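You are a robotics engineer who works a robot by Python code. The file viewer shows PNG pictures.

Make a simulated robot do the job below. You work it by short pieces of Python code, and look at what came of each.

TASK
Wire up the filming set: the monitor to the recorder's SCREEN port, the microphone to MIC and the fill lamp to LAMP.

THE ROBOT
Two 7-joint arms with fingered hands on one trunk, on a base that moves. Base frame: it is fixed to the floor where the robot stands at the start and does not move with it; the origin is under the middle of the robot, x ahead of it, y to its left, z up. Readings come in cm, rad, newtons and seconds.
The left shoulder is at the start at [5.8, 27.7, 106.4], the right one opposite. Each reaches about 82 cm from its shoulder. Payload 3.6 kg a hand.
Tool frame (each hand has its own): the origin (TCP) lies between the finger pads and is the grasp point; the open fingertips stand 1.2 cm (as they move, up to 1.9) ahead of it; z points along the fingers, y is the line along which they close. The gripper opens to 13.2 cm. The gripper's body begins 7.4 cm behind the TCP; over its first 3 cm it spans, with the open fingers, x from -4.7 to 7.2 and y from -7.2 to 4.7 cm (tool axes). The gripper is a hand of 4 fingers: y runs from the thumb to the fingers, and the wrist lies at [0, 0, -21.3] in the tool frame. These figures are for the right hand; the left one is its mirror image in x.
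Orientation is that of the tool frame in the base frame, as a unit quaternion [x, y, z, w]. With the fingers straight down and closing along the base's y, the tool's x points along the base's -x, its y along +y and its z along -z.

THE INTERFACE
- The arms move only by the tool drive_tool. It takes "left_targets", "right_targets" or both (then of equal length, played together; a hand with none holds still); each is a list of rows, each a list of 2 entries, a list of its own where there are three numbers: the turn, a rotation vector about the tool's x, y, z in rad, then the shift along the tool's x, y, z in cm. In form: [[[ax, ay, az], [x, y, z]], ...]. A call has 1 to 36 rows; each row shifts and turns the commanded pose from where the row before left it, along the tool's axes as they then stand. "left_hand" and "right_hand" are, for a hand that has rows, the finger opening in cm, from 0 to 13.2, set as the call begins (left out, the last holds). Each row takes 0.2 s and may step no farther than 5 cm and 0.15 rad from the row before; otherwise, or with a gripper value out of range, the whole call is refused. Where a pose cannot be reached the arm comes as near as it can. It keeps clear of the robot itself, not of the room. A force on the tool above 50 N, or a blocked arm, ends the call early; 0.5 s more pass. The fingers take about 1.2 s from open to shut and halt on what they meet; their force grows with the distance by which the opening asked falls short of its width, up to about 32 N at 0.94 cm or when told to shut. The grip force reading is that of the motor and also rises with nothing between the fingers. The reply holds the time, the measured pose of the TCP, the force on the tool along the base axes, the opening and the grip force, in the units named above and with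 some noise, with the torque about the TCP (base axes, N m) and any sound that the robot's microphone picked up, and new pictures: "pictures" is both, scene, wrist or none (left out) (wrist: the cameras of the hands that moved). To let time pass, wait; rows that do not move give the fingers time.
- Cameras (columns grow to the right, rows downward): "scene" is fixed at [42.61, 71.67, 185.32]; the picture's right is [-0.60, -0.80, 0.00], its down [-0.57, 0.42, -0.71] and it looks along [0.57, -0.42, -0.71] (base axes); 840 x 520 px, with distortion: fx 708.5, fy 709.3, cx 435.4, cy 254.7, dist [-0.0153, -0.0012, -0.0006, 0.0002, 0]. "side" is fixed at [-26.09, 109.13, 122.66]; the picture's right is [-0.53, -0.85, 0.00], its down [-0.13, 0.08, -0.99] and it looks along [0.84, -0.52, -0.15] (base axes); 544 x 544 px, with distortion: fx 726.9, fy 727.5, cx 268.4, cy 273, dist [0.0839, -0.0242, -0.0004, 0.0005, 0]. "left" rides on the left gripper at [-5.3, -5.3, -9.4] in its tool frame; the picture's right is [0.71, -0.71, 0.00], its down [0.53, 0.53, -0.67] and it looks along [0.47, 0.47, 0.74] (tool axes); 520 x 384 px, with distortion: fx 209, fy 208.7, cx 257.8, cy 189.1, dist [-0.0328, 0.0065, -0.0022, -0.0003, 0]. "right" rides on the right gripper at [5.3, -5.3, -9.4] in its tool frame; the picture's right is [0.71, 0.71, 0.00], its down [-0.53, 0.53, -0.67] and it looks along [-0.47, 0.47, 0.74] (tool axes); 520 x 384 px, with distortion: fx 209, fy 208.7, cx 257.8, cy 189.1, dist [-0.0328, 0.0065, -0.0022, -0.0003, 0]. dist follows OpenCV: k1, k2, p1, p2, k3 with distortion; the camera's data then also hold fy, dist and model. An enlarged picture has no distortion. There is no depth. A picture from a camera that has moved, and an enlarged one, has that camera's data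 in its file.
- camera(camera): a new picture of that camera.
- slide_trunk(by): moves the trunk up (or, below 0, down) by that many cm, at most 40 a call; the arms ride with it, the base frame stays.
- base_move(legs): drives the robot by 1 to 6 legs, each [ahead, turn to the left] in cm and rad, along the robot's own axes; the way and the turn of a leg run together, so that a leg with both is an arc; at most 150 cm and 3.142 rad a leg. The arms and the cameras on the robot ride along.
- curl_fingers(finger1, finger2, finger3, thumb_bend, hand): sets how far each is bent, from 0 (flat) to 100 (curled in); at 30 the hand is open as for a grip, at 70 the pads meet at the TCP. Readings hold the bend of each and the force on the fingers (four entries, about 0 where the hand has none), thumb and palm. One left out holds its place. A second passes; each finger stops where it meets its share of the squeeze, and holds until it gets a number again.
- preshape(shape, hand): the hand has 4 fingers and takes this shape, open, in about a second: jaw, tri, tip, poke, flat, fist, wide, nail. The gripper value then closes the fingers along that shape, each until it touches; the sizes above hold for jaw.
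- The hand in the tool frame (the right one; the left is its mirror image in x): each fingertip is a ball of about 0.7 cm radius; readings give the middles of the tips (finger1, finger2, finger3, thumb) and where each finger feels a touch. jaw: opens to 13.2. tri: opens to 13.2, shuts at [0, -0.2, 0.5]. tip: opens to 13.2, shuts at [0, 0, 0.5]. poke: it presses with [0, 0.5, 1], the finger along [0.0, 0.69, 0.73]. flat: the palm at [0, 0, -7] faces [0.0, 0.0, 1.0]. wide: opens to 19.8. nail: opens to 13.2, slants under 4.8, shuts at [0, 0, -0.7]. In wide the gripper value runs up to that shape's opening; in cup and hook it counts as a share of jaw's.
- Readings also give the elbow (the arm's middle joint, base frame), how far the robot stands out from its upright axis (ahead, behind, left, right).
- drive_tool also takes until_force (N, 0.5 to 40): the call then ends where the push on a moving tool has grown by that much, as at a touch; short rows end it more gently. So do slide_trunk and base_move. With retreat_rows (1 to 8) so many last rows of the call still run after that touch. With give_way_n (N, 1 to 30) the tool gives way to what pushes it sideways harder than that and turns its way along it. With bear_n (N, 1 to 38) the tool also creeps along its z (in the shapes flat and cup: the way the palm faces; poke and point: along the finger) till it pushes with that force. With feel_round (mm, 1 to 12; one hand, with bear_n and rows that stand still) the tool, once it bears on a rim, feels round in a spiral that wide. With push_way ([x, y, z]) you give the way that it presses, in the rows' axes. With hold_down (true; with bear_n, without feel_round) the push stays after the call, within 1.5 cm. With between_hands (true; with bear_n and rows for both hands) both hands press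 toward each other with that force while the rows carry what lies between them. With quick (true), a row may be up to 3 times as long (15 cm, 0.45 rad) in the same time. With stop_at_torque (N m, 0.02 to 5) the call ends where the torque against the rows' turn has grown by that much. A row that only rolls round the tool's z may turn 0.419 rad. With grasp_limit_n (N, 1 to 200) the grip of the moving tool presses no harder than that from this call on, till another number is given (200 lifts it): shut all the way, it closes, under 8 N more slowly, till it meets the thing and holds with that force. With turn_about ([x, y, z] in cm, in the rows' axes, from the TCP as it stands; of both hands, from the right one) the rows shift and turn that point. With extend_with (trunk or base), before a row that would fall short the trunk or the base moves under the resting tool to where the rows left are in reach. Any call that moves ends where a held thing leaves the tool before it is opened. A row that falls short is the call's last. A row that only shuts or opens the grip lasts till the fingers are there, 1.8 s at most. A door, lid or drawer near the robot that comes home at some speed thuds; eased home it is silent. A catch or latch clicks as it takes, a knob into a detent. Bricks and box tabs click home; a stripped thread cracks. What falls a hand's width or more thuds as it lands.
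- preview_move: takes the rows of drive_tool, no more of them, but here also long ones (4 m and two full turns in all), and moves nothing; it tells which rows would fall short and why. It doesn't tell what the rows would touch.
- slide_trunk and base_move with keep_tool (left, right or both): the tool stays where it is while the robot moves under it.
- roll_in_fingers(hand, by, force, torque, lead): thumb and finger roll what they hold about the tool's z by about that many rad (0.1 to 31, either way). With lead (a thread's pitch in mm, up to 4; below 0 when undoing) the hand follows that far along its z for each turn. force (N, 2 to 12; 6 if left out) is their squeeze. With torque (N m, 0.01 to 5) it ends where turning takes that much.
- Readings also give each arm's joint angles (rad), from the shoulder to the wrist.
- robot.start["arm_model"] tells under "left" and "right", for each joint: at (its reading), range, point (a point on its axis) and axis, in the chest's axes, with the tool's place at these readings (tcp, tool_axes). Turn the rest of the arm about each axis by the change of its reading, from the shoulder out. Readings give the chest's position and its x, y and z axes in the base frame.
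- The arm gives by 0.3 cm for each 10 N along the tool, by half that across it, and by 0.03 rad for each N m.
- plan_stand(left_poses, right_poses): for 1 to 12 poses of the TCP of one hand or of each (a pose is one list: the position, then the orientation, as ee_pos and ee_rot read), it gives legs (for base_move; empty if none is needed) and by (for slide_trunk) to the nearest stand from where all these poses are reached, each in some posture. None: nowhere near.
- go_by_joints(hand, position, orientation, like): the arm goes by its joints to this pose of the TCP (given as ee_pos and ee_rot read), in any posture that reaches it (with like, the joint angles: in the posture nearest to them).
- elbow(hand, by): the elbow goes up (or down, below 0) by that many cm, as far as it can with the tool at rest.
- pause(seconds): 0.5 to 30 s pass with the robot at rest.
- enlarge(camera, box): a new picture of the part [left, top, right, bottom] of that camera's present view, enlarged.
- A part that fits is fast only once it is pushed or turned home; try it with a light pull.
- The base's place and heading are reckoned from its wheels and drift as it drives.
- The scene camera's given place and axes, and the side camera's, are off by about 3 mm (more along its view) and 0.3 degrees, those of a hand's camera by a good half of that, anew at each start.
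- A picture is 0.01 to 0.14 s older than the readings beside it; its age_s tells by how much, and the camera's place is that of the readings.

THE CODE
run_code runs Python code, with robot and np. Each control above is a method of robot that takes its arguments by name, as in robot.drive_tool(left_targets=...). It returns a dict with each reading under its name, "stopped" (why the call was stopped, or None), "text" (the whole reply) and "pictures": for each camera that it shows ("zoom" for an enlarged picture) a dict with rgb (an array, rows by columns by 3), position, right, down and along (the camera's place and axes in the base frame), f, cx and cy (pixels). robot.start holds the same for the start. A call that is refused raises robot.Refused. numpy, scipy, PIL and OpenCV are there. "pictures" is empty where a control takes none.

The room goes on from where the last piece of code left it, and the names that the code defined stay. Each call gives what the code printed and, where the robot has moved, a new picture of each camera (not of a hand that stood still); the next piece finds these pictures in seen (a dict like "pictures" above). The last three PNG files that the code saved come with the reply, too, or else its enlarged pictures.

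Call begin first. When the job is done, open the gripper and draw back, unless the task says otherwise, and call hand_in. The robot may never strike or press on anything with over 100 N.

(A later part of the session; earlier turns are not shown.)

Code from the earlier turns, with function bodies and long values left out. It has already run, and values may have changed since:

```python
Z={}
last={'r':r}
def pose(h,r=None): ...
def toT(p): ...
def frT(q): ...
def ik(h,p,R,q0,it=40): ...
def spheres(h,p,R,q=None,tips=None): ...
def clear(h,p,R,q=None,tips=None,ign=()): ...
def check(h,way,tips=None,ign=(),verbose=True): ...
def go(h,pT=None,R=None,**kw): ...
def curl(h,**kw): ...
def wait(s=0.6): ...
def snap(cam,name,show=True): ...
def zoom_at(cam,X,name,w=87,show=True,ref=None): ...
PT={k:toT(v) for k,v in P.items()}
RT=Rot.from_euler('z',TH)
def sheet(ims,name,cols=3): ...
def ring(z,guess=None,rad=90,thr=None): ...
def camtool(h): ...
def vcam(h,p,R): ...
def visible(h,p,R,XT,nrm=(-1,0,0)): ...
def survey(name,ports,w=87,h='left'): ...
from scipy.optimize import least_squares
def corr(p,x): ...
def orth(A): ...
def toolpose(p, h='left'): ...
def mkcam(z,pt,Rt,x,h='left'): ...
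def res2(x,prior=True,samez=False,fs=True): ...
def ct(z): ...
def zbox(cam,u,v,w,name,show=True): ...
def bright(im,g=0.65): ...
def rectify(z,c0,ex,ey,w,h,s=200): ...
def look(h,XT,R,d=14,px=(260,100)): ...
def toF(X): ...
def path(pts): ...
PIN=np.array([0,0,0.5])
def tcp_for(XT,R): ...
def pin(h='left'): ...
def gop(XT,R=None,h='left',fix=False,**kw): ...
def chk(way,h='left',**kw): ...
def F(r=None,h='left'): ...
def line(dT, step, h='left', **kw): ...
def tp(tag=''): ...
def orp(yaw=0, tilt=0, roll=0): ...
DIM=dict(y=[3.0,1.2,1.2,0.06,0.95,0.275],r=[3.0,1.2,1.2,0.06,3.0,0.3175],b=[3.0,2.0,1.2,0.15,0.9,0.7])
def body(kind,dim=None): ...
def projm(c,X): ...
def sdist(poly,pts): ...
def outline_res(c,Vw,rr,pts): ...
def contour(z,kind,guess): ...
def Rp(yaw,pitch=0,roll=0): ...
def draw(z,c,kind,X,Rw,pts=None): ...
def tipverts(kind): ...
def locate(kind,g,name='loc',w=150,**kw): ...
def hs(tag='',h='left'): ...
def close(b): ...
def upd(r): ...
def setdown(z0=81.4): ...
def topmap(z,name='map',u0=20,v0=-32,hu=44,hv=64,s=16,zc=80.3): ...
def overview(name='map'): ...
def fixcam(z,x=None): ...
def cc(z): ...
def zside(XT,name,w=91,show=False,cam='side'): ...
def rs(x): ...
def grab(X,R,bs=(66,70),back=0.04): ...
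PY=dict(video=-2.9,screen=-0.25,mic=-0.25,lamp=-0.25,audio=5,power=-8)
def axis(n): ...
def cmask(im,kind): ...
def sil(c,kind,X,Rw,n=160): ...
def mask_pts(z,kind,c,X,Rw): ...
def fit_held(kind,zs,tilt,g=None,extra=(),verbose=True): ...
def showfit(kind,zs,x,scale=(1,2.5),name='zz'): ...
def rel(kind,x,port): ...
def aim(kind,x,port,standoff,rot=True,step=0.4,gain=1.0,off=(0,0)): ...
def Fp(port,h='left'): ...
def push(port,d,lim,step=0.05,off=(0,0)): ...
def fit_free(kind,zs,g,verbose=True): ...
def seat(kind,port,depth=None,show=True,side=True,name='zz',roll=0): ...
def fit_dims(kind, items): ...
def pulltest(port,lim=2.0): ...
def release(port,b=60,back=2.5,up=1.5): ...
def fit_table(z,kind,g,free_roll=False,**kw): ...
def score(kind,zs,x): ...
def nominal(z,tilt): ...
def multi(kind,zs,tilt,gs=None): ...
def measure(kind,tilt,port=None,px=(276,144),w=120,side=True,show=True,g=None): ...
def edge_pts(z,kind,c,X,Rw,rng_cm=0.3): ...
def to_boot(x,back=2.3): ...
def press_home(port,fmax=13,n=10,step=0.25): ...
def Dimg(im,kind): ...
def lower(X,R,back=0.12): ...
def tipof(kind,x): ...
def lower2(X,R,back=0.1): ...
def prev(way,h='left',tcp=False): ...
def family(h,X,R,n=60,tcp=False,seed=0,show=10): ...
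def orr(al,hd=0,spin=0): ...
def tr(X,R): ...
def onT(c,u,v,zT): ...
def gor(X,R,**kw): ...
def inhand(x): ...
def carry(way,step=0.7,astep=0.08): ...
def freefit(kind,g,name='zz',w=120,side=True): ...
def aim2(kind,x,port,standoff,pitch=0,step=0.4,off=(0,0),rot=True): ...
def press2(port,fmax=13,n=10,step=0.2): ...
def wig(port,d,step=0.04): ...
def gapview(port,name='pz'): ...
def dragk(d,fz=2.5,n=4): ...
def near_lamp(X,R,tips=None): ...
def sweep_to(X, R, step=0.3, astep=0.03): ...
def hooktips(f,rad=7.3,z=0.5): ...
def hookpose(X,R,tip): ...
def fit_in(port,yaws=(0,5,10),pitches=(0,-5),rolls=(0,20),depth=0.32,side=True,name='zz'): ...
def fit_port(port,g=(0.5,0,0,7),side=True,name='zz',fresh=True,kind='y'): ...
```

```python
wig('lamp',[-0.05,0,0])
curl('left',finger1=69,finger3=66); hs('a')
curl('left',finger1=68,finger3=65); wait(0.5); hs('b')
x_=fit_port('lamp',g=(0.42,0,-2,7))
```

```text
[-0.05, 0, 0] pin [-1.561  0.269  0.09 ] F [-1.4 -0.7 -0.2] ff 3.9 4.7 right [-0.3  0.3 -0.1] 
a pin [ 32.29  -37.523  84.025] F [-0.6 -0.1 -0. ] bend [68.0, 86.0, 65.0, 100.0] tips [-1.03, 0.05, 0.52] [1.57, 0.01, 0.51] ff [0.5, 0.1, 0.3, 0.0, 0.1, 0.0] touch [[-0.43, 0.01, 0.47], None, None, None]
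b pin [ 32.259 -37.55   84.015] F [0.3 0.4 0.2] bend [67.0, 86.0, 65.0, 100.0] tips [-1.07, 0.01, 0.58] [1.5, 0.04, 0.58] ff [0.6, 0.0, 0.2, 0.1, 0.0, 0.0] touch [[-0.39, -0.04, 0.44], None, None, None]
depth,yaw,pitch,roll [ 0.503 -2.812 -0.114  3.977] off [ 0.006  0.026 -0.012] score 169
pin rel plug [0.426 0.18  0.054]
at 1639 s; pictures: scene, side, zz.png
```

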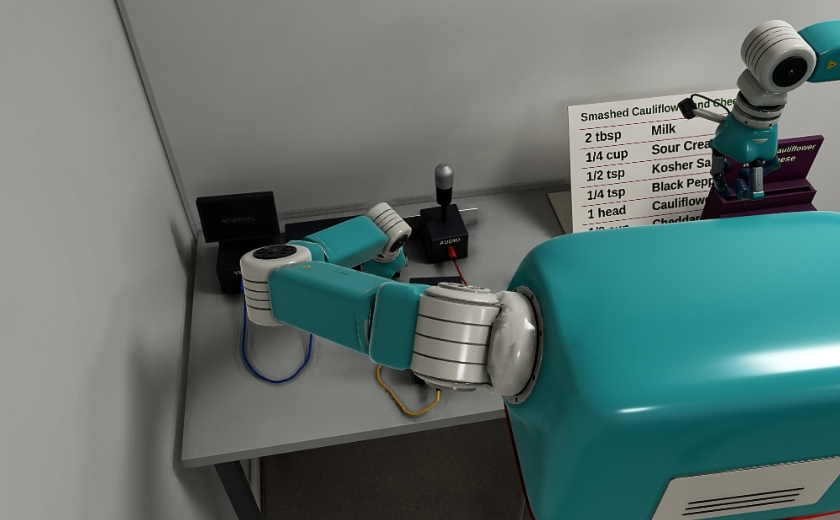

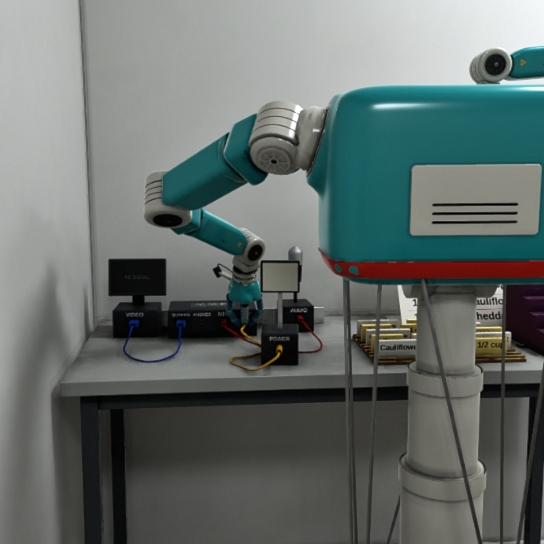

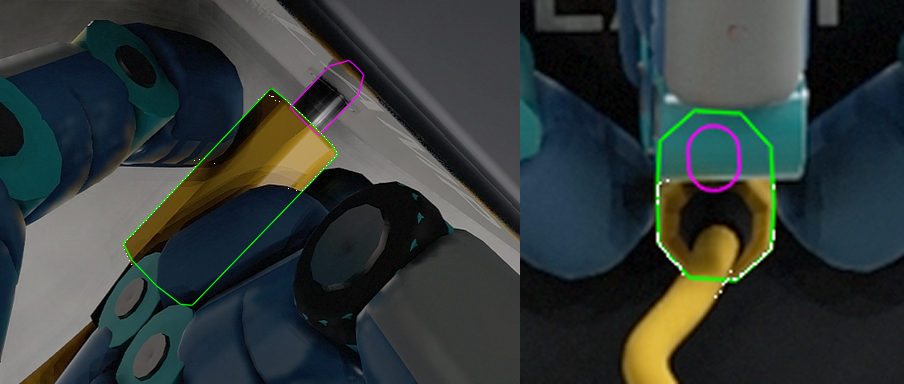

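```python
curl('left',finger1=66,finger3=65); wait(1.0); hs('c')
x_=fit_port('lamp',g=(0.5,-4,0,4))
```

```text
c pin [ 32.268 -37.546  84.005] F [ 0.1 -0.  -0. ] bend [66.0, 86.0, 65.0, 100.0] tips [-1.19, -0.03, 0.61] [1.5, 0.04, 0.58] ff [0.0, 0.0, 0.1, 0.0, 0.1, 0.0] touch None
depth,yaw,pitch,roll [ 0.505 -3.59  -0.08   6.02 ] off [ 0.007  0.034 -0.011] score 197
pin rel plug [0.426 0.151 0.049]
at 1641 s; pictures: scene, side, zz.png
```

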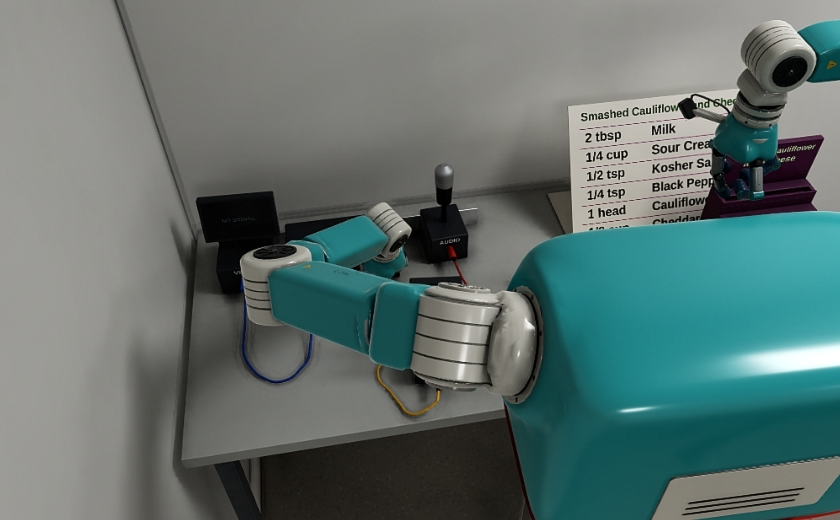

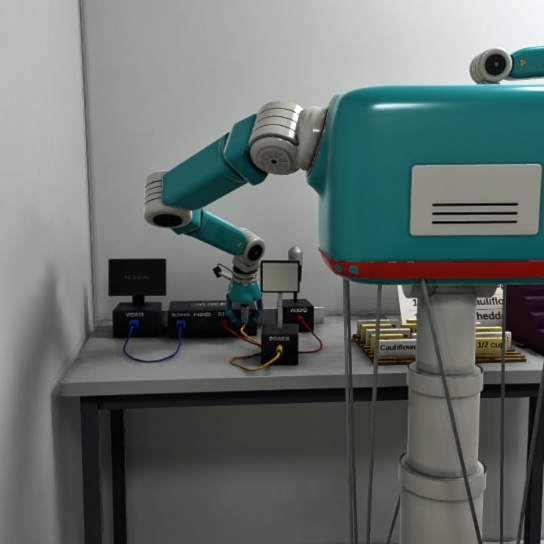

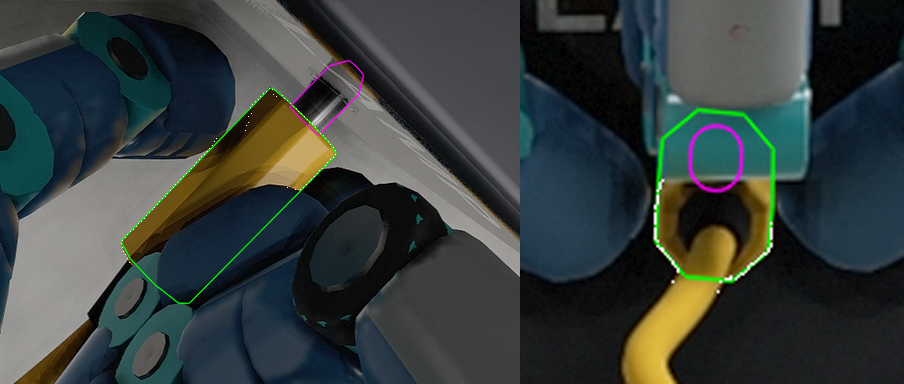

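```python
curl('left',finger1=62,finger3=62); wait(0.5); hs('open')
R_=orp(-2,15)
tg=x_[:3]+x_[6:9]+Rp(*x_[3:6]).apply([-2.1,0,0])
gop(pin()+[-1.0,-0.08,0.02],orp(0,21),step=0.25,astep=0.03,until_force=2)
gop(tg+[0,0,0.05],R_,step=0.25,astep=0.03,until_force=2); wait(0.5); hs()
x_=fit_port('lamp',g=(0.5,-3.6,0,6))
sheet([bright(Z['hw']['rgb'],0.55),bright(Z['hs']['rgb'],0.6)],'raw')
```

```text
open pin [ 32.263 -37.537  84.005] F [ 0.2  0.3 -0.1] bend [62.0, 86.0, 62.0, 100.0] tips [-2.03, -0.06, 0.46] [2.0, -0.01, 0.5] ff [0.0, 0.0, 0.1, 0.0, 0.0, 0.0] touch None
 pin [ 29.553 -37.492  83.997] F [-0.1  0.3  0.4] bend [62.0, 86.0, 62.0, 100.0] tips [-2.03, -0.06, 0.46] [2.0, -0.01, 0.5] ff [0.0, 0.0, 0.1, 0.1, 0.0, 0.0] touch None
depth,yaw,pitch,roll [ 0.417 -3.602 -0.413  6.676] off [0.009 0.031 0.026] score 341
pin rel plug [-2.113  0.058 -0.024]
at 1646 s; pictures: scene, left, side, zz.png, raw.png
```

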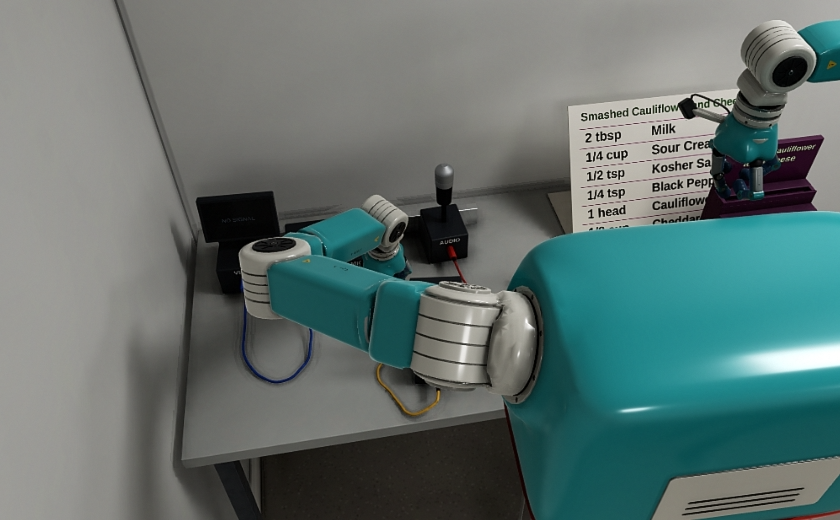

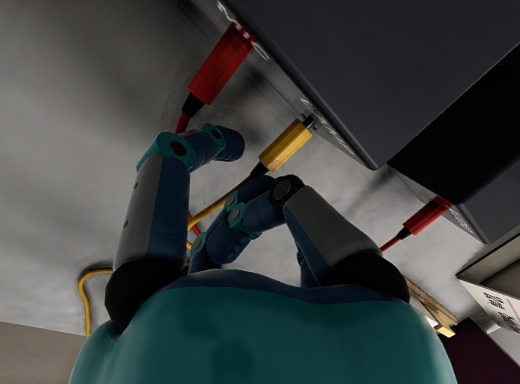

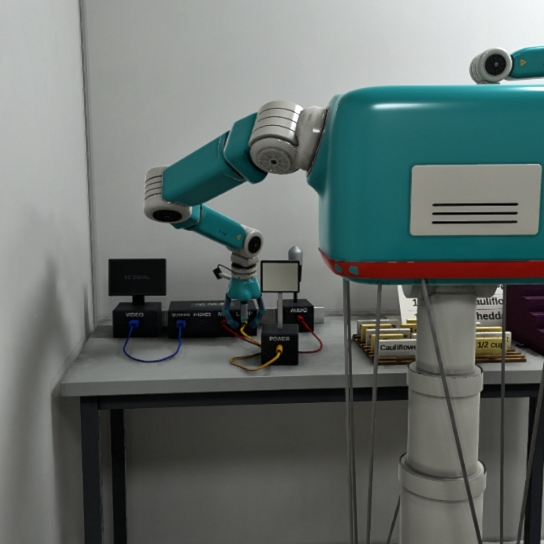

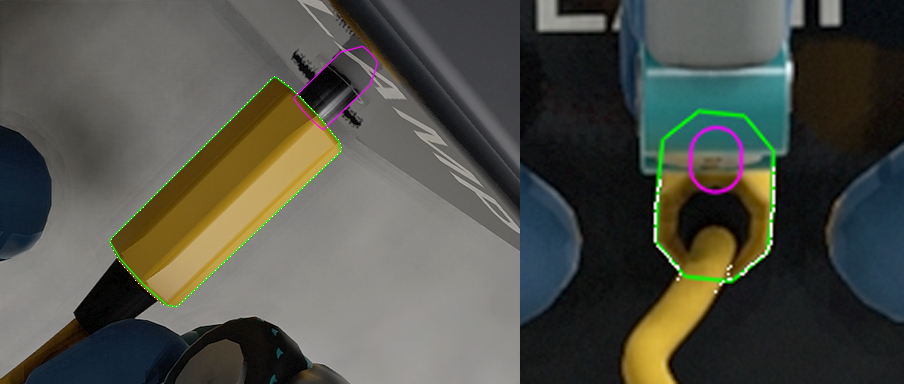

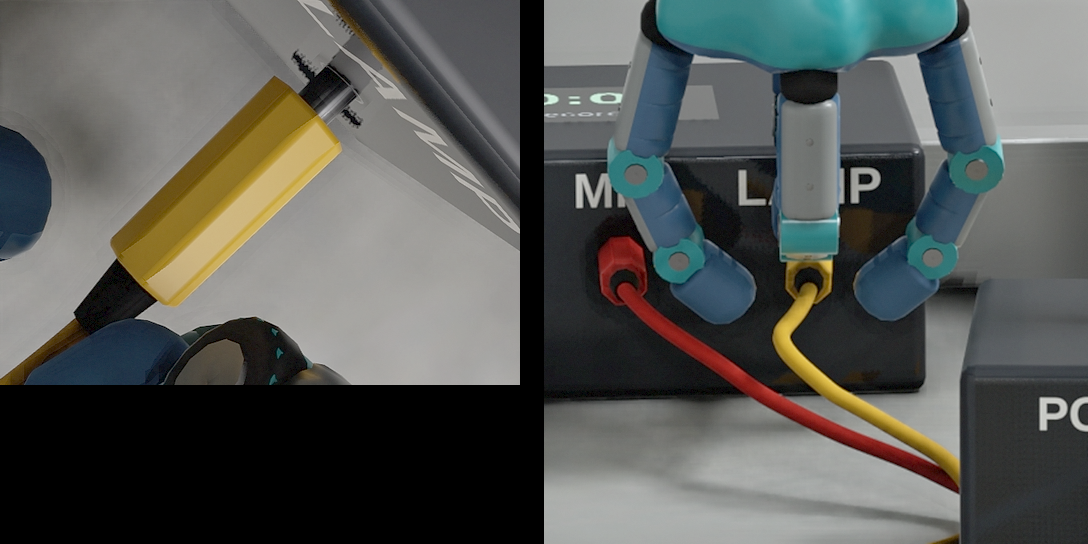

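```python
to_boot(x_,2.22); hs()
close(66); close(68); close(70); close(72); wait(0.5); hs()
x_=fit_port('lamp',g=(0.42,-3,0,6))
```

```text
shift [-0.11  -0.051  0.025]
 pin [ 29.72  -37.552  83.977] F [ 0.2 -0.2  0.1] bend [62.0, 86.0, 62.0, 100.0] tips [-2.03, -0.06, 0.46] [2.0, -0.01, 0.5] ff [0.0, 0.0, 0.0, 0.0, 0.1, 0.0] touch None
66 pin [ 29.715 -37.543  83.977] F [-0.3 -0.2  0.1] bend [66.0, 86.0, 66.0, 100.0] tips [-1.34, 0.01, 0.43] [1.34, 0.02, 0.57] ff [0.0, 0.1, 0.0, 0.0, 0.0, 0.0] touch None
68 pin [ 29.724 -37.539  83.977] F [ 0.1 -0.2 -0.1] bend [68.0, 86.0, 68.0, 100.0] tips [-1.0, -0.07, 0.54] [0.99, 0.0, 0.47] ff [0.0, 0.1, 0.0, 0.0, 0.0, 0.0] touch None
70 pin [ 29.693 -37.521  83.967] F [-0.4 -0.1  0.2] bend [69.0, 86.0, 68.0, 100.0] tips [-0.82, -0.02, 0.61] [0.77, -0.06, 0.5] ff [5.5, 0.1, 5.1, 0.0, 0.0, 0.0] touch [[-0.3, 0.08, 0.64], None, [0.39, -0.12, 0.61], None]
72 pin [ 29.729 -37.548  83.967] F [-0.1  0.3 -0.1] bend [70.0, 86.0, 70.0, 100.0] tips [-0.81, -0.05, 0.57] [0.78, 0.0, 0.43] ff [8.6, 0.0, 8.8, 0.1, 0.0, 0.0] touch [[-0.38, -0.16, 0.25], None, [0.34, -0.04, 0.34], None]
 pin [ 29.729 -37.548  83.967] F [0.1 0.  0.5] bend [70.0, 86.0, 70.0, 100.0] tips [-0.81, -0.05, 0.57] [0.78, 0.0, 0.43] ff [8.5, 0.1, 8.8, 0.0, 0.1, 0.1] touch [[-0.32, -0.17, 0.21], None, [0.3, -0.12, 0.32], None]
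depth,yaw,pitch,roll [ 0.574 -3.993 -2.685  5.838] off [0.003 0.005 0.02 ] score 262
pin rel plug [-2.136 -0.081 -0.222]
at 1651 s; pictures: scene, left, side, zz.png
```

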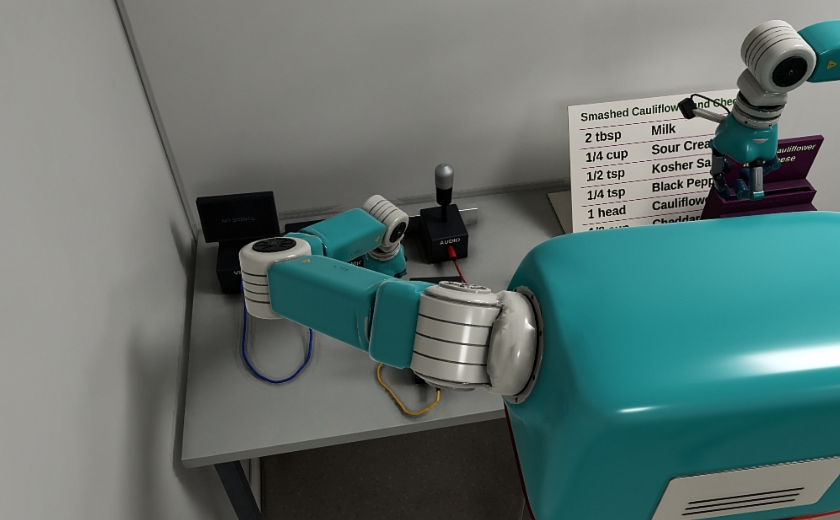

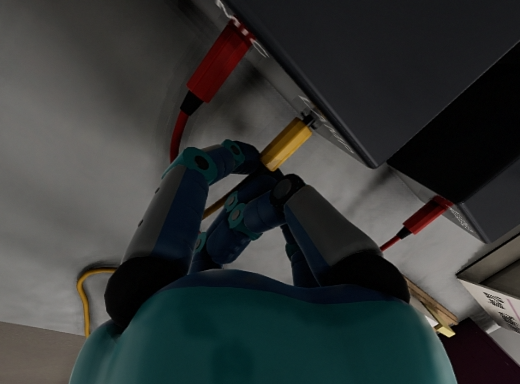

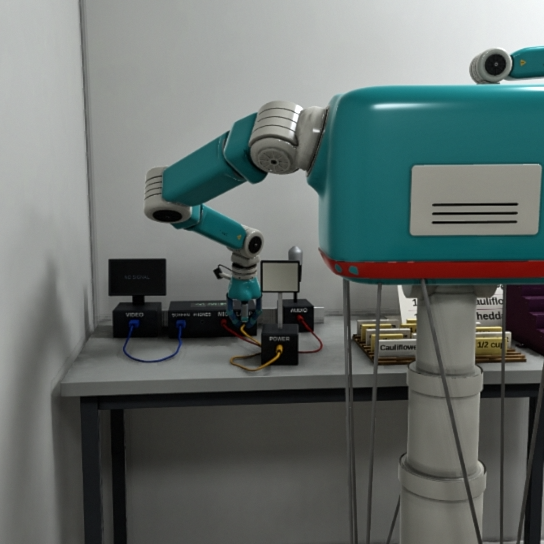

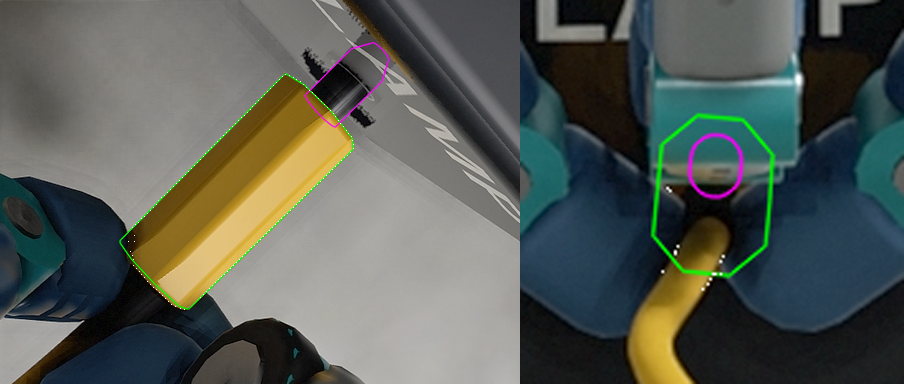

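```python
sn=False
sn|=wig('lamp',[0.08,-0.11,-0.05]); sn|=wig('lamp',[0.08,-0.11,-0.05])
for k in range(8):
    f=Fp('lamp')
    if f[0]<-12 or sn or last['r']['left_finger forces'][0]<2: break
    sn|=wig('lamp',[0.13,np.clip(f[1]*0.02,-0.03,0.03),np.clip(f[2]*0.02,-0.03,0.03)],step=0.05)
print(sn); hs()
x_=fit_port('lamp',g=(0.7,-1,-1,6))
```

```text
[0.08, -0.11, -0.05] pin [-4.132  0.318  0.132] F [-1.4  0.3 -0.2] ff 8.8 8.6 right [ 0.3 -0.4  0.1] 
[0.08, -0.11, -0.05] pin [-3.97   0.053 -0.168] F [-1.8  0.7 -0.5] ff 8.8 8.4 right [-0.4  0.3  0.1] 
[0.13, np.float64(0.014181517845036967), np.float64(-0.0092)] pin [-3.941  0.058 -0.199] F [-4.4  0.8  0.4] ff 9.0 8.7 right [-0.   0.5 -0.3] 
[0.13, np.float64(0.01535178211026737), np.float64(0.007199999999999999)] pin [-3.901  0.261 -0.229] F [-5.8  0.7  0.1] ff 7.4 6.8 right [-0.2 -0.2  0. ] 
[0.13, np.float64(0.014516573918822056), np.float64(0.002999999999999999)] pin [-3.847  0.243 -0.219] F [-7.4  0.5 -0.2] ff 10.2 9.8 right [-0.2 -0.3 -0.1] 
[0.13, np.float64(0.009462277413289569), np.float64(-0.004)] pin [-3.781  0.223 -0.219] F [-8.7  0.7  0.3] ff 10.1 10.1 right [-0.   0.1  0.4] 
[0.13, np.float64(0.014662911294266143), np.float64(0.0056)] pin [-3.756  0.282 -0.229] F [-9.6  0.4 -0. ] ff 9.9 10.6 right [ 0.3 -0.1  0. ] 
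[0.13, np.float64(0.008284312825232882), np.float64(-0.0006)] pin [-3.631  0.28  -0.069] F [-9.5  0.1  0.6] ff 10.8 10.5 right [0.1 0.  0.2] 
[0.13, np.float64(0.0016146029688799894), np.float64(0.0112)] pin [-3.613  0.311 -0.089] F [-11.6   0.1   0.1] ff 11.0 11.6 right [ 0.2  0.2 -0.2] 
[0.13, np.float64(0.0025322870082745102), np.float64(0.002)] pin [-3.645  0.33  -0.18 ] F [-13.   -0.2  -0. ] ff 11.1 12.2 right [-0.1 -0.2 -0. ] 
False
 pin [ 30.076 -37.464  83.795] F [-13.   -0.1  -0. ] bend [71.0, 86.0, 70.0, 100.0] tips [-0.69, 0.04, 0.37] [0.81, 0.0, 0.41] ff [11.1, 0.0, 12.2, 0.0, 0.0, 0.0] touch [[-0.34, -0.13, 0.13], None, [0.47, -0.19, 0.26], None]
depth,yaw,pitch,roll [ 0.697 -4.022 -6.523  9.971] off [-0.     0.03  -0.002] score 234
pin rel plug [-1.827 -0.06  -0.635]
at 1665 s; pictures: scene, left, side, zz.png
```

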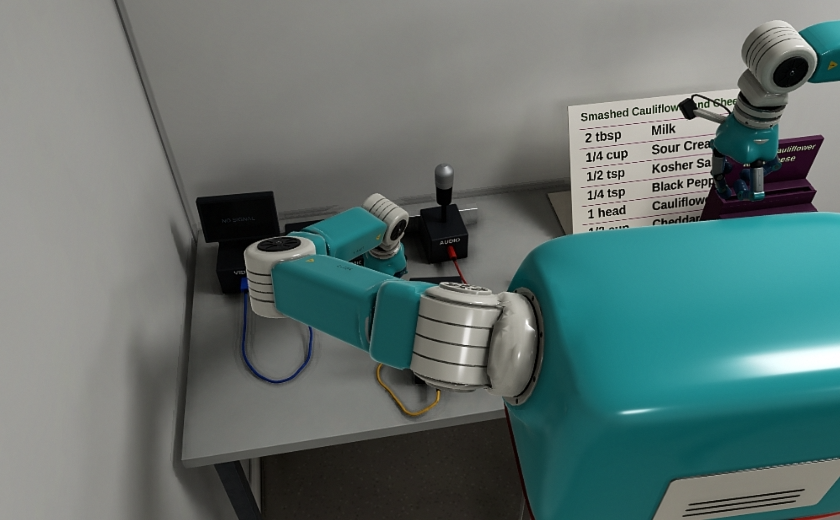

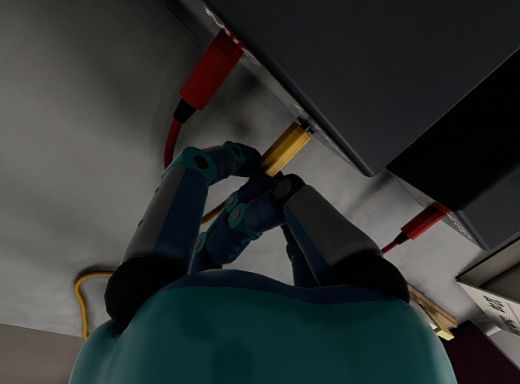

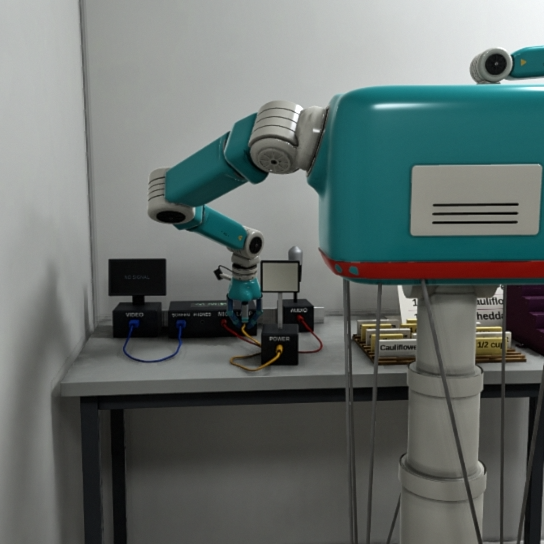

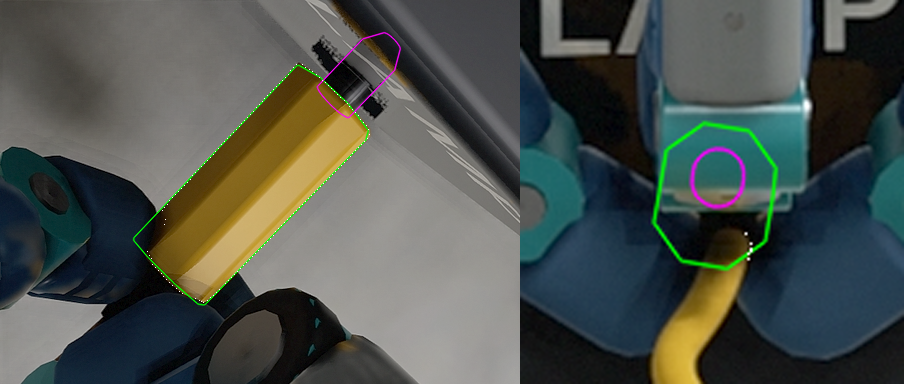

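```python
for d in ([0.03,-0.07,0],[0.03,-0.07,0],[0.03,0,0.07],[0.03,0,-0.07],[0.03,0,-0.07]):
    if Fp('lamp')[0]<-15.5: d=[0,d[1],d[2]]
    sn|=wig('lamp',d)
    if sn: break
hs()
x_=fit_port('lamp',g=(0.8,0,0,6))
gapview('lamp')
```

```text
[0.03, -0.07, 0] pin [-3.488  0.118 -0.199] F [-10.8   0.    0.1] ff 10.8 11.1 right [-0.7  0.   0.2] 
['heard: snap']
[0.03, -0.07, 0] pin [-3.304  0.09  -0.279] F [-9.2 -0.   0.2] ff 11.0 10.3 right [0.  0.1 0.1] SNAP
 pin [ 30.416 -37.705  83.696] F [-9.2  0.   0.2] bend [71.0, 86.0, 70.0, 100.0] tips [-0.69, 0.04, 0.37] [0.72, 0.0, 0.49] ff [11.0, 0.0, 10.3, 0.1, 0.1, 0.0] touch [[-0.27, -0.24, 0.24], None, [0.52, -0.18, 0.22], None]
depth,yaw,pitch,roll [ 0.972 -1.928 -6.515 10.204] off [-0.001 -0.039  0.01 ] score 230
pin rel plug [-1.833 -0.045 -0.632]
at 1668 s; pictures: scene, side, zz.png, pz.png
```

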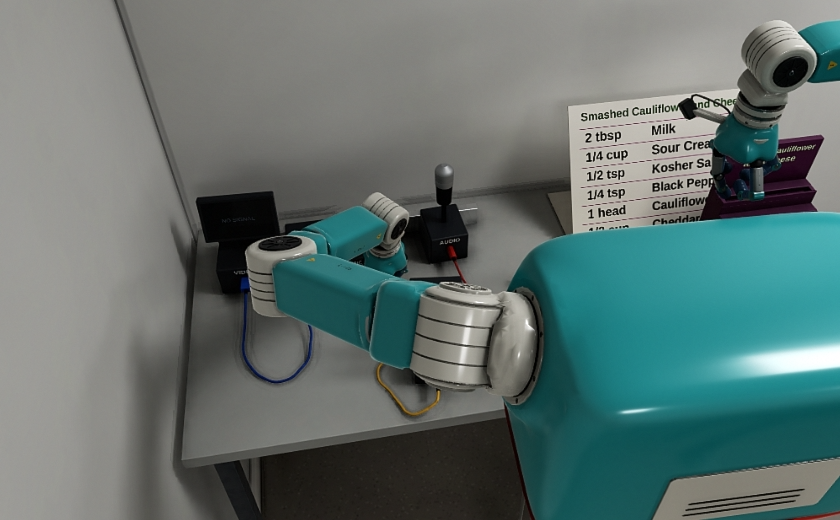

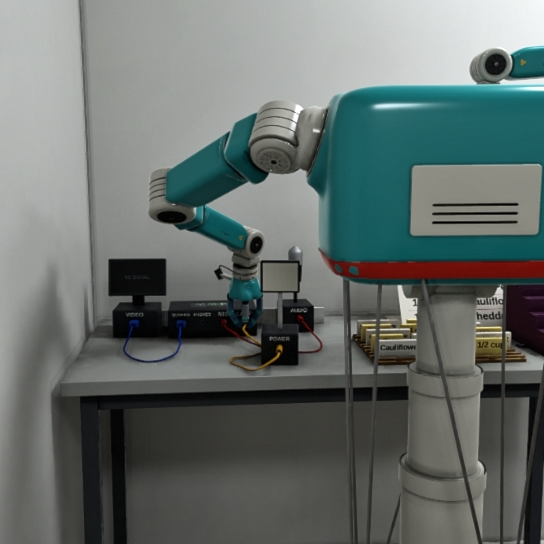

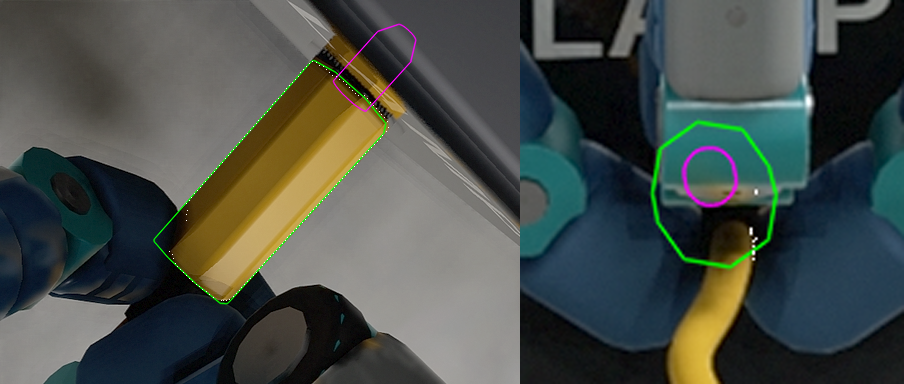

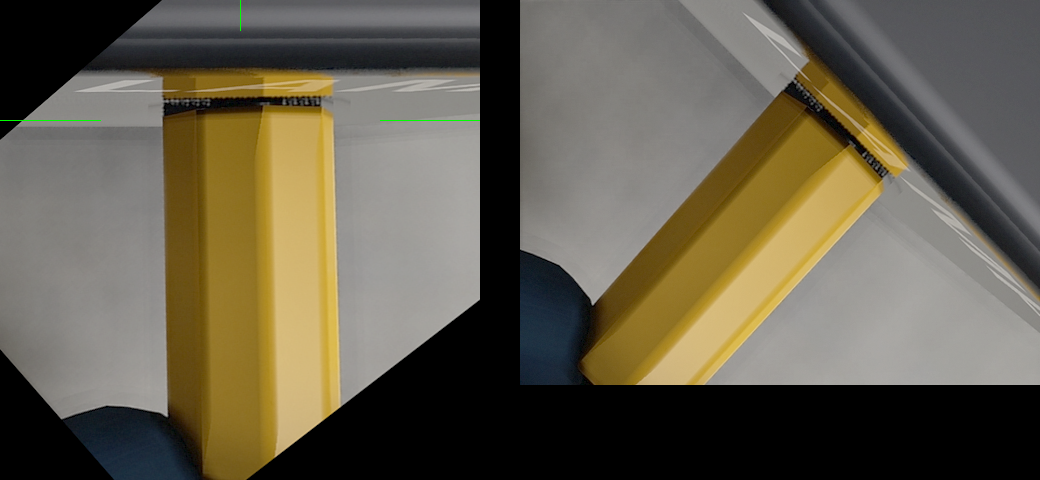

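```python
for k in range(6):
    f=Fp('lamp')
    if f[0]<-13.5: break
    wig('lamp',[0.09,np.clip(f[1]*0.02,-0.03,0.03),0.02],step=0.045)
hs(); gapview('lamp')
```

```text
[0.09, np.float64(-0.0006868153137979149), 0.02] pin [-3.25   0.074 -0.229] F [-10.3   0.7   0.2] ff 11.7 10.4 right [0.1 0.1 0. ] 
[0.09, np.float64(0.014172920192605739), 0.02] pin [-3.242  0.101 -0.24 ] F [-11.7   0.4  -0.1] ff 11.7 11.0 right [-0.3 -0.1  0.2] 
[0.09, np.float64(0.007301869928738516), 0.02] pin [-3.23   0.118 -0.27 ] F [-12.7   0.   -0. ] ff 12.3 11.6 right [-0.4 -0.1 -0.1] 
[0.09, np.float64(0.0001875031254303273), 0.02] pin [-3.23   0.118 -0.27 ] F [-13.   -0.1   0.4] ff 12.2 11.6 right [-0.   0.4  0.1] 
[0.09, np.float64(-0.0017213953582187389), 0.02] pin [-3.218  0.114 -0.26 ] F [-14.3   0.    0.1] ff 12.9 12.2 right [-0.3  0.1  0.5] 
 pin [ 30.503 -37.682  83.715] F [-14.3   0.1   0.1] bend [71.0, 86.0, 70.0, 100.0] tips [-0.69, 0.04, 0.37] [0.79, 0.02, 0.39] ff [12.9, 0.0, 12.2, 0.0, 0.0, 0.0] touch [[-0.29, -0.2, 0.17], None, [0.49, -0.24, 0.3], None]
at 1674 s; pictures: scene, side, pz.png
```

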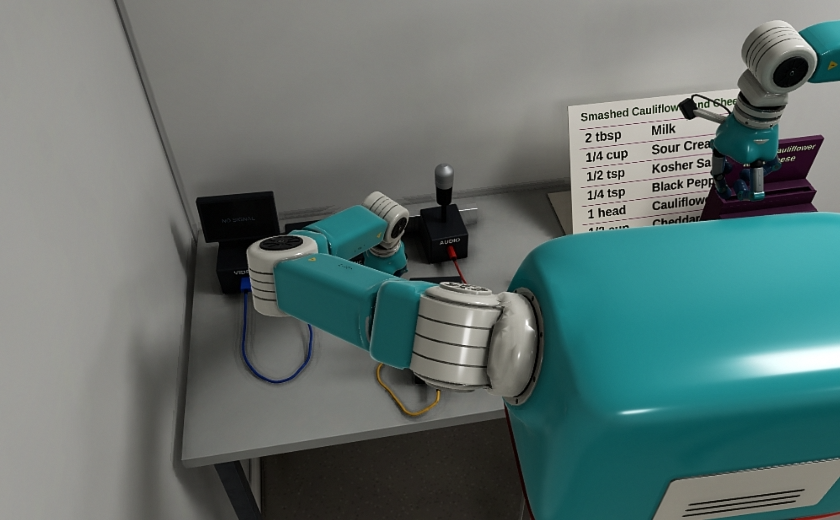

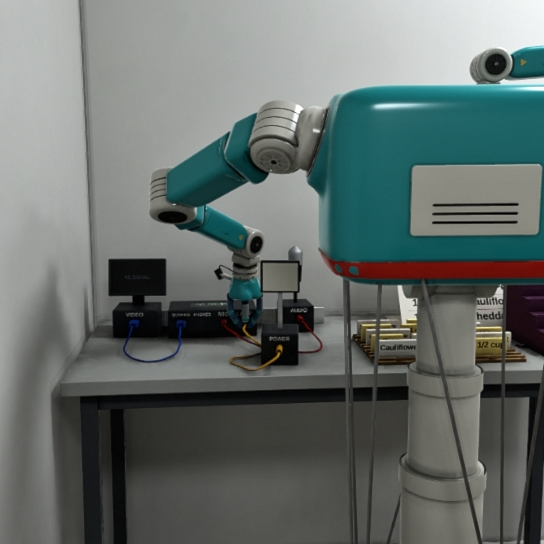

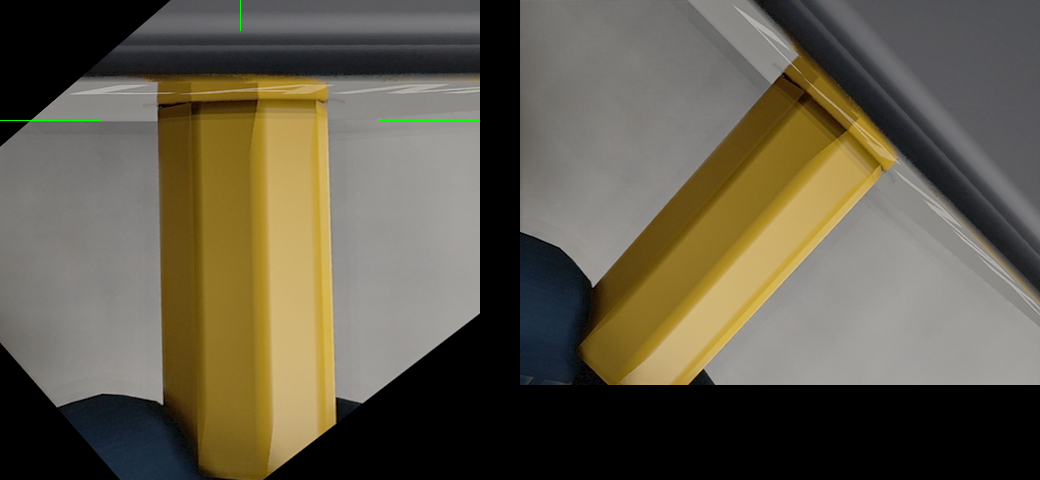

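```python
pulltest('lamp'); hs(); gapview('lamp','pz1')
push('lamp',0.6,7); gapview('lamp','pz2')
push('lamp',-0.25,20)
print(Fp('lamp'))
curl('left',finger1=68,finger3=68); hs()
release('lamp',b=62,back=1,up=1.2); hs()
x_=fit_port('lamp',g=(0.98,0,0,8))
```

```text
pull [ 2.5 -0.8 -0.1] steps 7
 pin [ 30.241 -37.732  84.027] F [ 2.5 -0.8 -0.1] bend [71.0, 86.0, 70.0, 100.0] tips [-0.69, 0.04, 0.37] [0.78, -0.03, 0.39] ff [7.6, 0.0, 7.5, 0.0, 0.0, 0.0] touch [[-0.2, -0.13, 0.21], None, [0.43, 0.03, 0.2], None]
STOPPED: stopped in row 12 (left hand): the force on the tool changed by as much as was asked; the comma
moved [ 0.049 -0.007 -0.19 ] F [-2.7 -0.  -0.7] ff 9.0 9.0 []
moved [-0.02   0.148  0.01 ] F [ 2.1 -0.4 -0.2] ff 7.3 7.2 []
[ 2.133 -0.381 -0.17 ]
 pin [ 30.129 -37.756  84.036] F [0.1 0.  0. ] bend [68.0, 86.0, 68.0, 100.0] tips [-1.02, -0.04, 0.58] [0.97, -0.02, 0.49] ff [0.1, 0.1, 0.0, 0.0, 0.1, 0.0] touch None
 pin [ 29.221 -37.722  85.187] F [-0.3  0.4  0.3] bend [62.0, 86.0, 62.0, 100.0] tips [-2.01, -0.07, 0.53] [2.07, 0.07, 0.46] ff [0.1, 0.0, 0.0, 0.0, 0.1, 0.0] touch None
depth,yaw,pitch,roll [ 0.979 -0.296 -3.347  8.435] off [-0.011  0.032  0.009] score 324
pin rel plug [-3.172  0.006  0.921]
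at 1695 s; pictures: scene, left, side, pz1.png, pz2.png, zz.png
```

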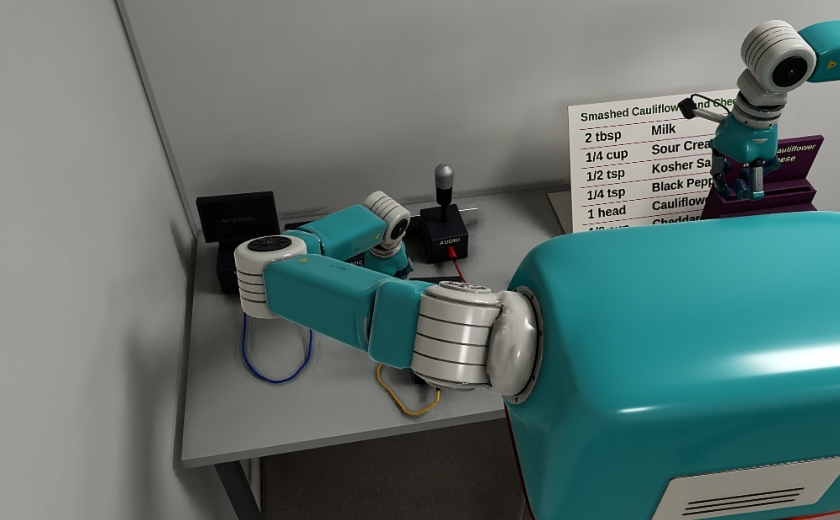

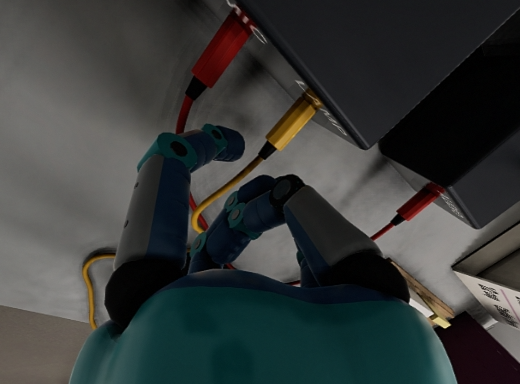

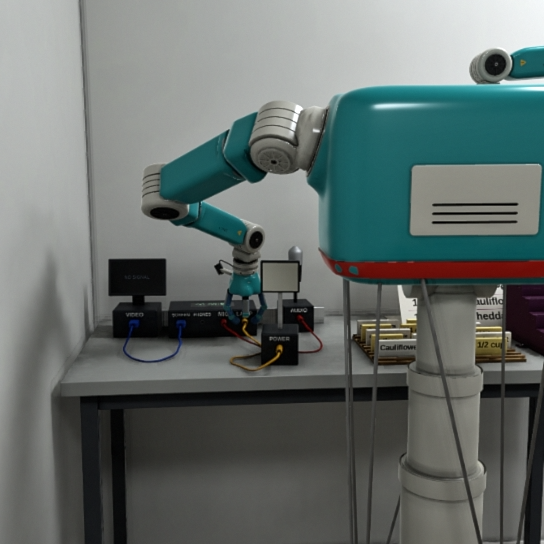

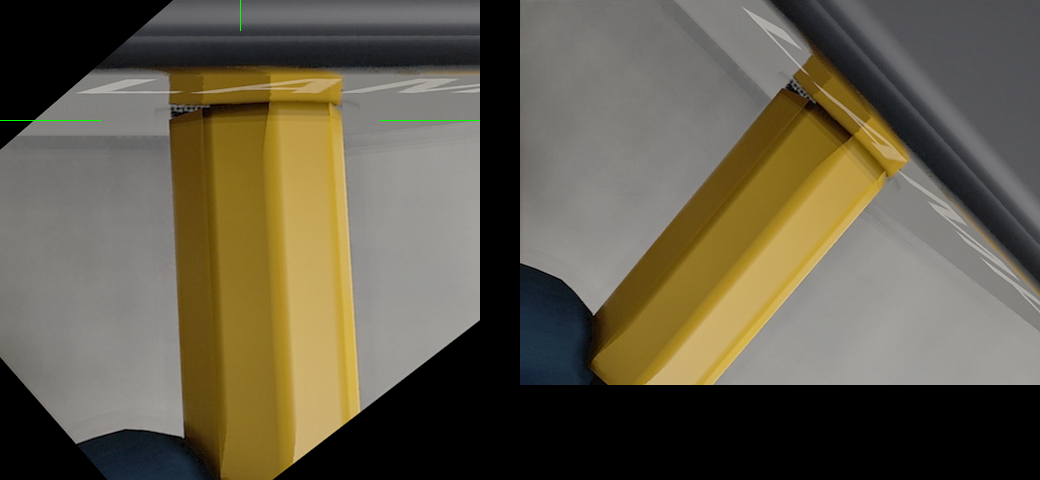

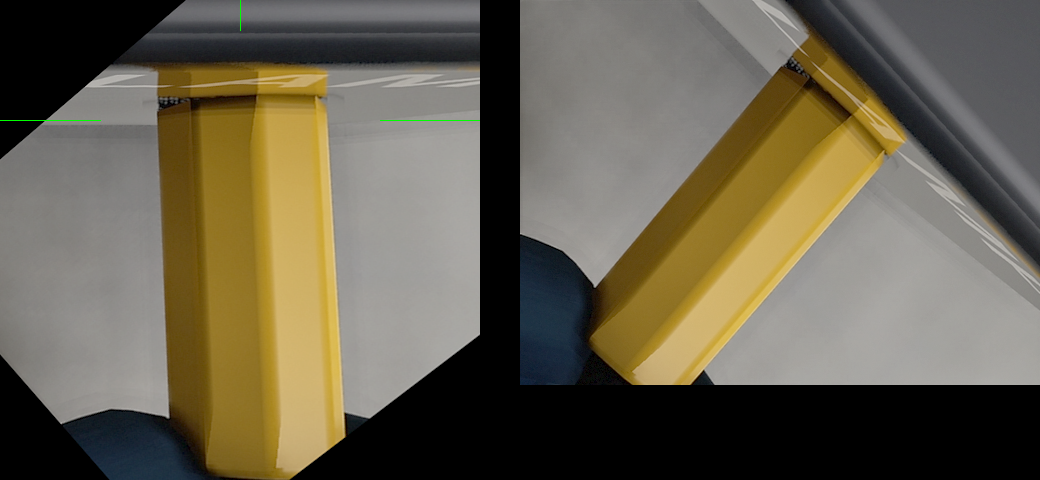

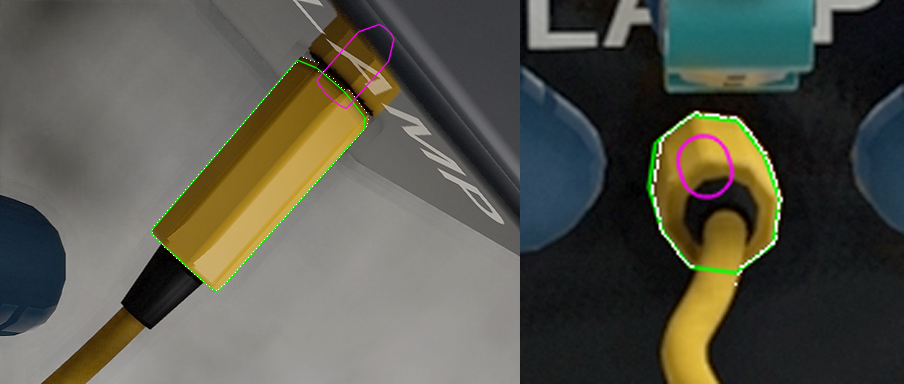

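```python
gapview('lamp','pz1')
z=zoom_at('left',frT(PT['mic']-axis('mic')*0.5),'pm',w=87,show=True)
```

```text
at 1695 s; pictures: pz1.png, pm.png
```

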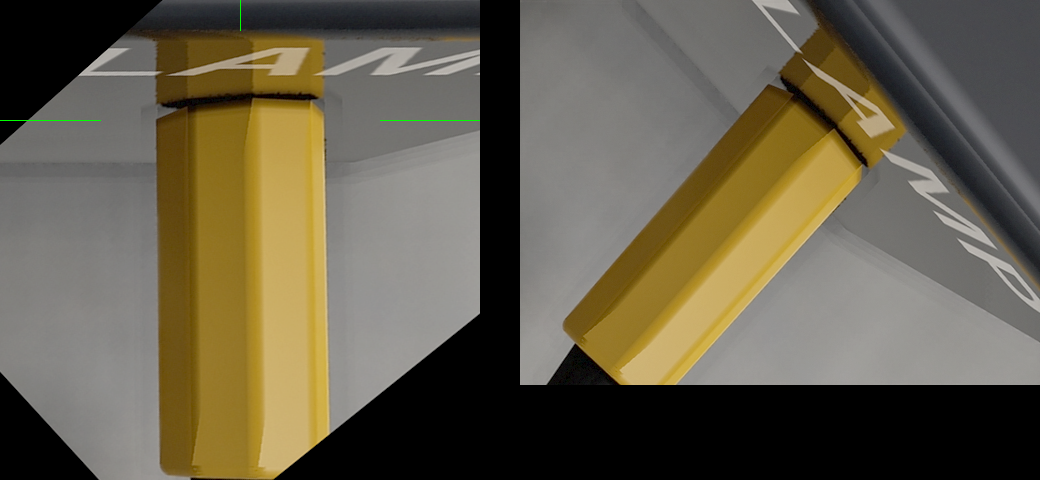

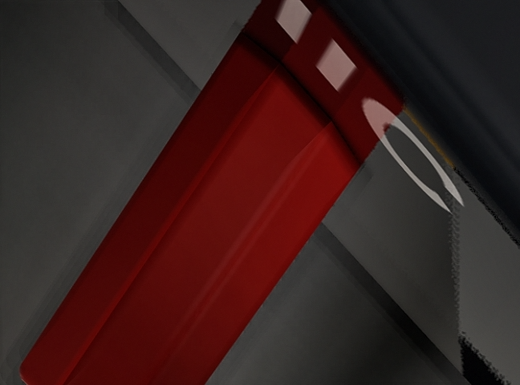

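```python
to_boot(x_,2.2); hs()
x_=fit_port('lamp',g=(0.98,0,-3,8)); to_boot(x_,2.2)
close(66); close(68); close(70); close(72); wait(0.5); hs()
wig('lamp',[0.1,0.03,-0.1]); wig('lamp',[0.1,0.03,-0.1])
for k in range(10):
    f=Fp('lamp')
    if f[0]<-11 or last['r']['left_finger forces'][0]<2: break
    wig('lamp',[0.12,np.clip(f[1]*0.02,-0.03,0.03),0],step=0.05)
hs(); gapview('lamp','pz1')
```

```text
shift [ 0.916 -0.015 -0.976]
 pin [ 29.995 -37.736  84.207] F [-0.1 -0.1 -0.6] bend [62.0, 86.0, 62.0, 100.0] tips [-2.01, -0.07, 0.53] [2.07, 0.07, 0.46] ff [0.0, 0.0, 0.0, 0.1, 0.0, 0.0] touch None
depth,yaw,pitch,roll [ 0.949 -0.337 -3.385  9.914] off [-0.002  0.004 -0.001] score 312
pin rel plug [-2.237  0.013 -0.002]
shift [ 0.037 -0.014 -0.001]
66 pin [ 30.062 -37.735  84.217] F [0.  0.2 0.1] bend [66.0, 86.0, 66.0, 100.0] tips [-1.45, 0.01, 0.53] [1.3, 0.02, 0.49] ff [0.0, 0.0, 0.0, 0.0, 0.0, 0.0] touch None
68 pin [ 30.062 -37.735  84.217] F [-0.2  0.1  0.2] bend [68.0, 86.0, 68.0, 100.0] tips [-0.99, -0.02, 0.46] [1.05, 0.08, 0.43] ff [0.0, 0.1, 0.0, 0.0, 0.0, 0.0] touch None
70 pin [ 30.049 -37.731  84.197] F [-0.4 -0.2  0. ] bend [69.0, 86.0, 69.0, 100.0] tips [-0.85, -0.03, 0.5] [0.87, -0.02, 0.67] ff [5.5, 0.0, 5.8, 0.0, 0.0, 0.0] touch [[-0.39, 0.01, 0.51], None, [0.38, -0.07, 0.59], None]
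72 pin [ 30.115 -37.663  84.197] F [0.1 0.1 0.1] bend [70.0, 86.0, 70.0, 100.0] tips [-0.78, 0.04, 0.55] [0.82, -0.03, 0.48] ff [8.5, 0.0, 8.3, 0.0, 0.0, 0.0] touch [[-0.39, -0.03, 0.48], None, [0.27, 0.02, 0.48], None]
 pin [ 30.111 -37.676  84.197] F [ 0.2  0.4 -0.5] bend [70.0, 86.0, 70.0, 100.0] tips [-0.78, 0.04, 0.55] [0.82, -0.03, 0.48] ff [8.7, 0.0, 8.2, 0.0, 0.1, 0.0] touch [[-0.38, -0.1, 0.51], None, [0.28, -0.01, 0.52], None]
[0.1, 0.03, -0.1] pin [-3.566  0.141  0.102] F [-2.   0.2  0.4] ff 9.2 9.0 right [-0.3  0.3 -0.4] 
[0.1, 0.03, -0.1] pin [-3.441  0.117  0.191] F [-4.6 -0.1  0.1] ff 9.3 9.6 right [-0.2  0.   0.2] 
[0.12, np.float64(-0.002187706405101054), 0] pin [-3.41   0.101  0.181] F [-5.8  0.6 -0.1] ff 9.8 9.6 right [-0.2 -0.2  0. ] 
[0.12, np.float64(0.011386750437920217), 0] pin [-3.36   0.004 -0.109] F [-7.6  0.1  0.2] ff 10.3 10.1 right [0.1 0.3 0.1] 
[0.12, np.float64(0.002774532322781586), 0] pin [-3.296  0.118 -0.069] F [-8.3  0.1 -0.1] ff 10.6 10.3 right [-0.4 -0.1  0.3] 
[0.12, np.float64(0.002468830671749815), 0] pin [-3.499  0.225 -0.029] F [-10.1  -0.4   0.5] ff 8.7 9.2 right [ 0.  -0.1  0.1] 
[0.12, np.float64(-0.008481368333011613), 0] pin [-3.477  0.226 -0.019] F [-12.2  -0.2   0.3] ff 11.1 11.3 right [ 0.4 -0.3 -0.3] 
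 pin [ 30.244 -37.569  83.956] F [-12.2  -0.1   0.3] bend [70.0, 86.0, 69.0, 100.0] tips [-0.68, 0.01, 0.47] [0.82, -0.03, 0.48] ff [11.1, 0.0, 11.3, 0.0, 0.0, 0.1] touch [[-0.38, -0.06, 0.52], None, [0.39, -0.11, 0.47], None]
at 1714 s; pictures: scene, left, side, zz.png, pz1.png
```

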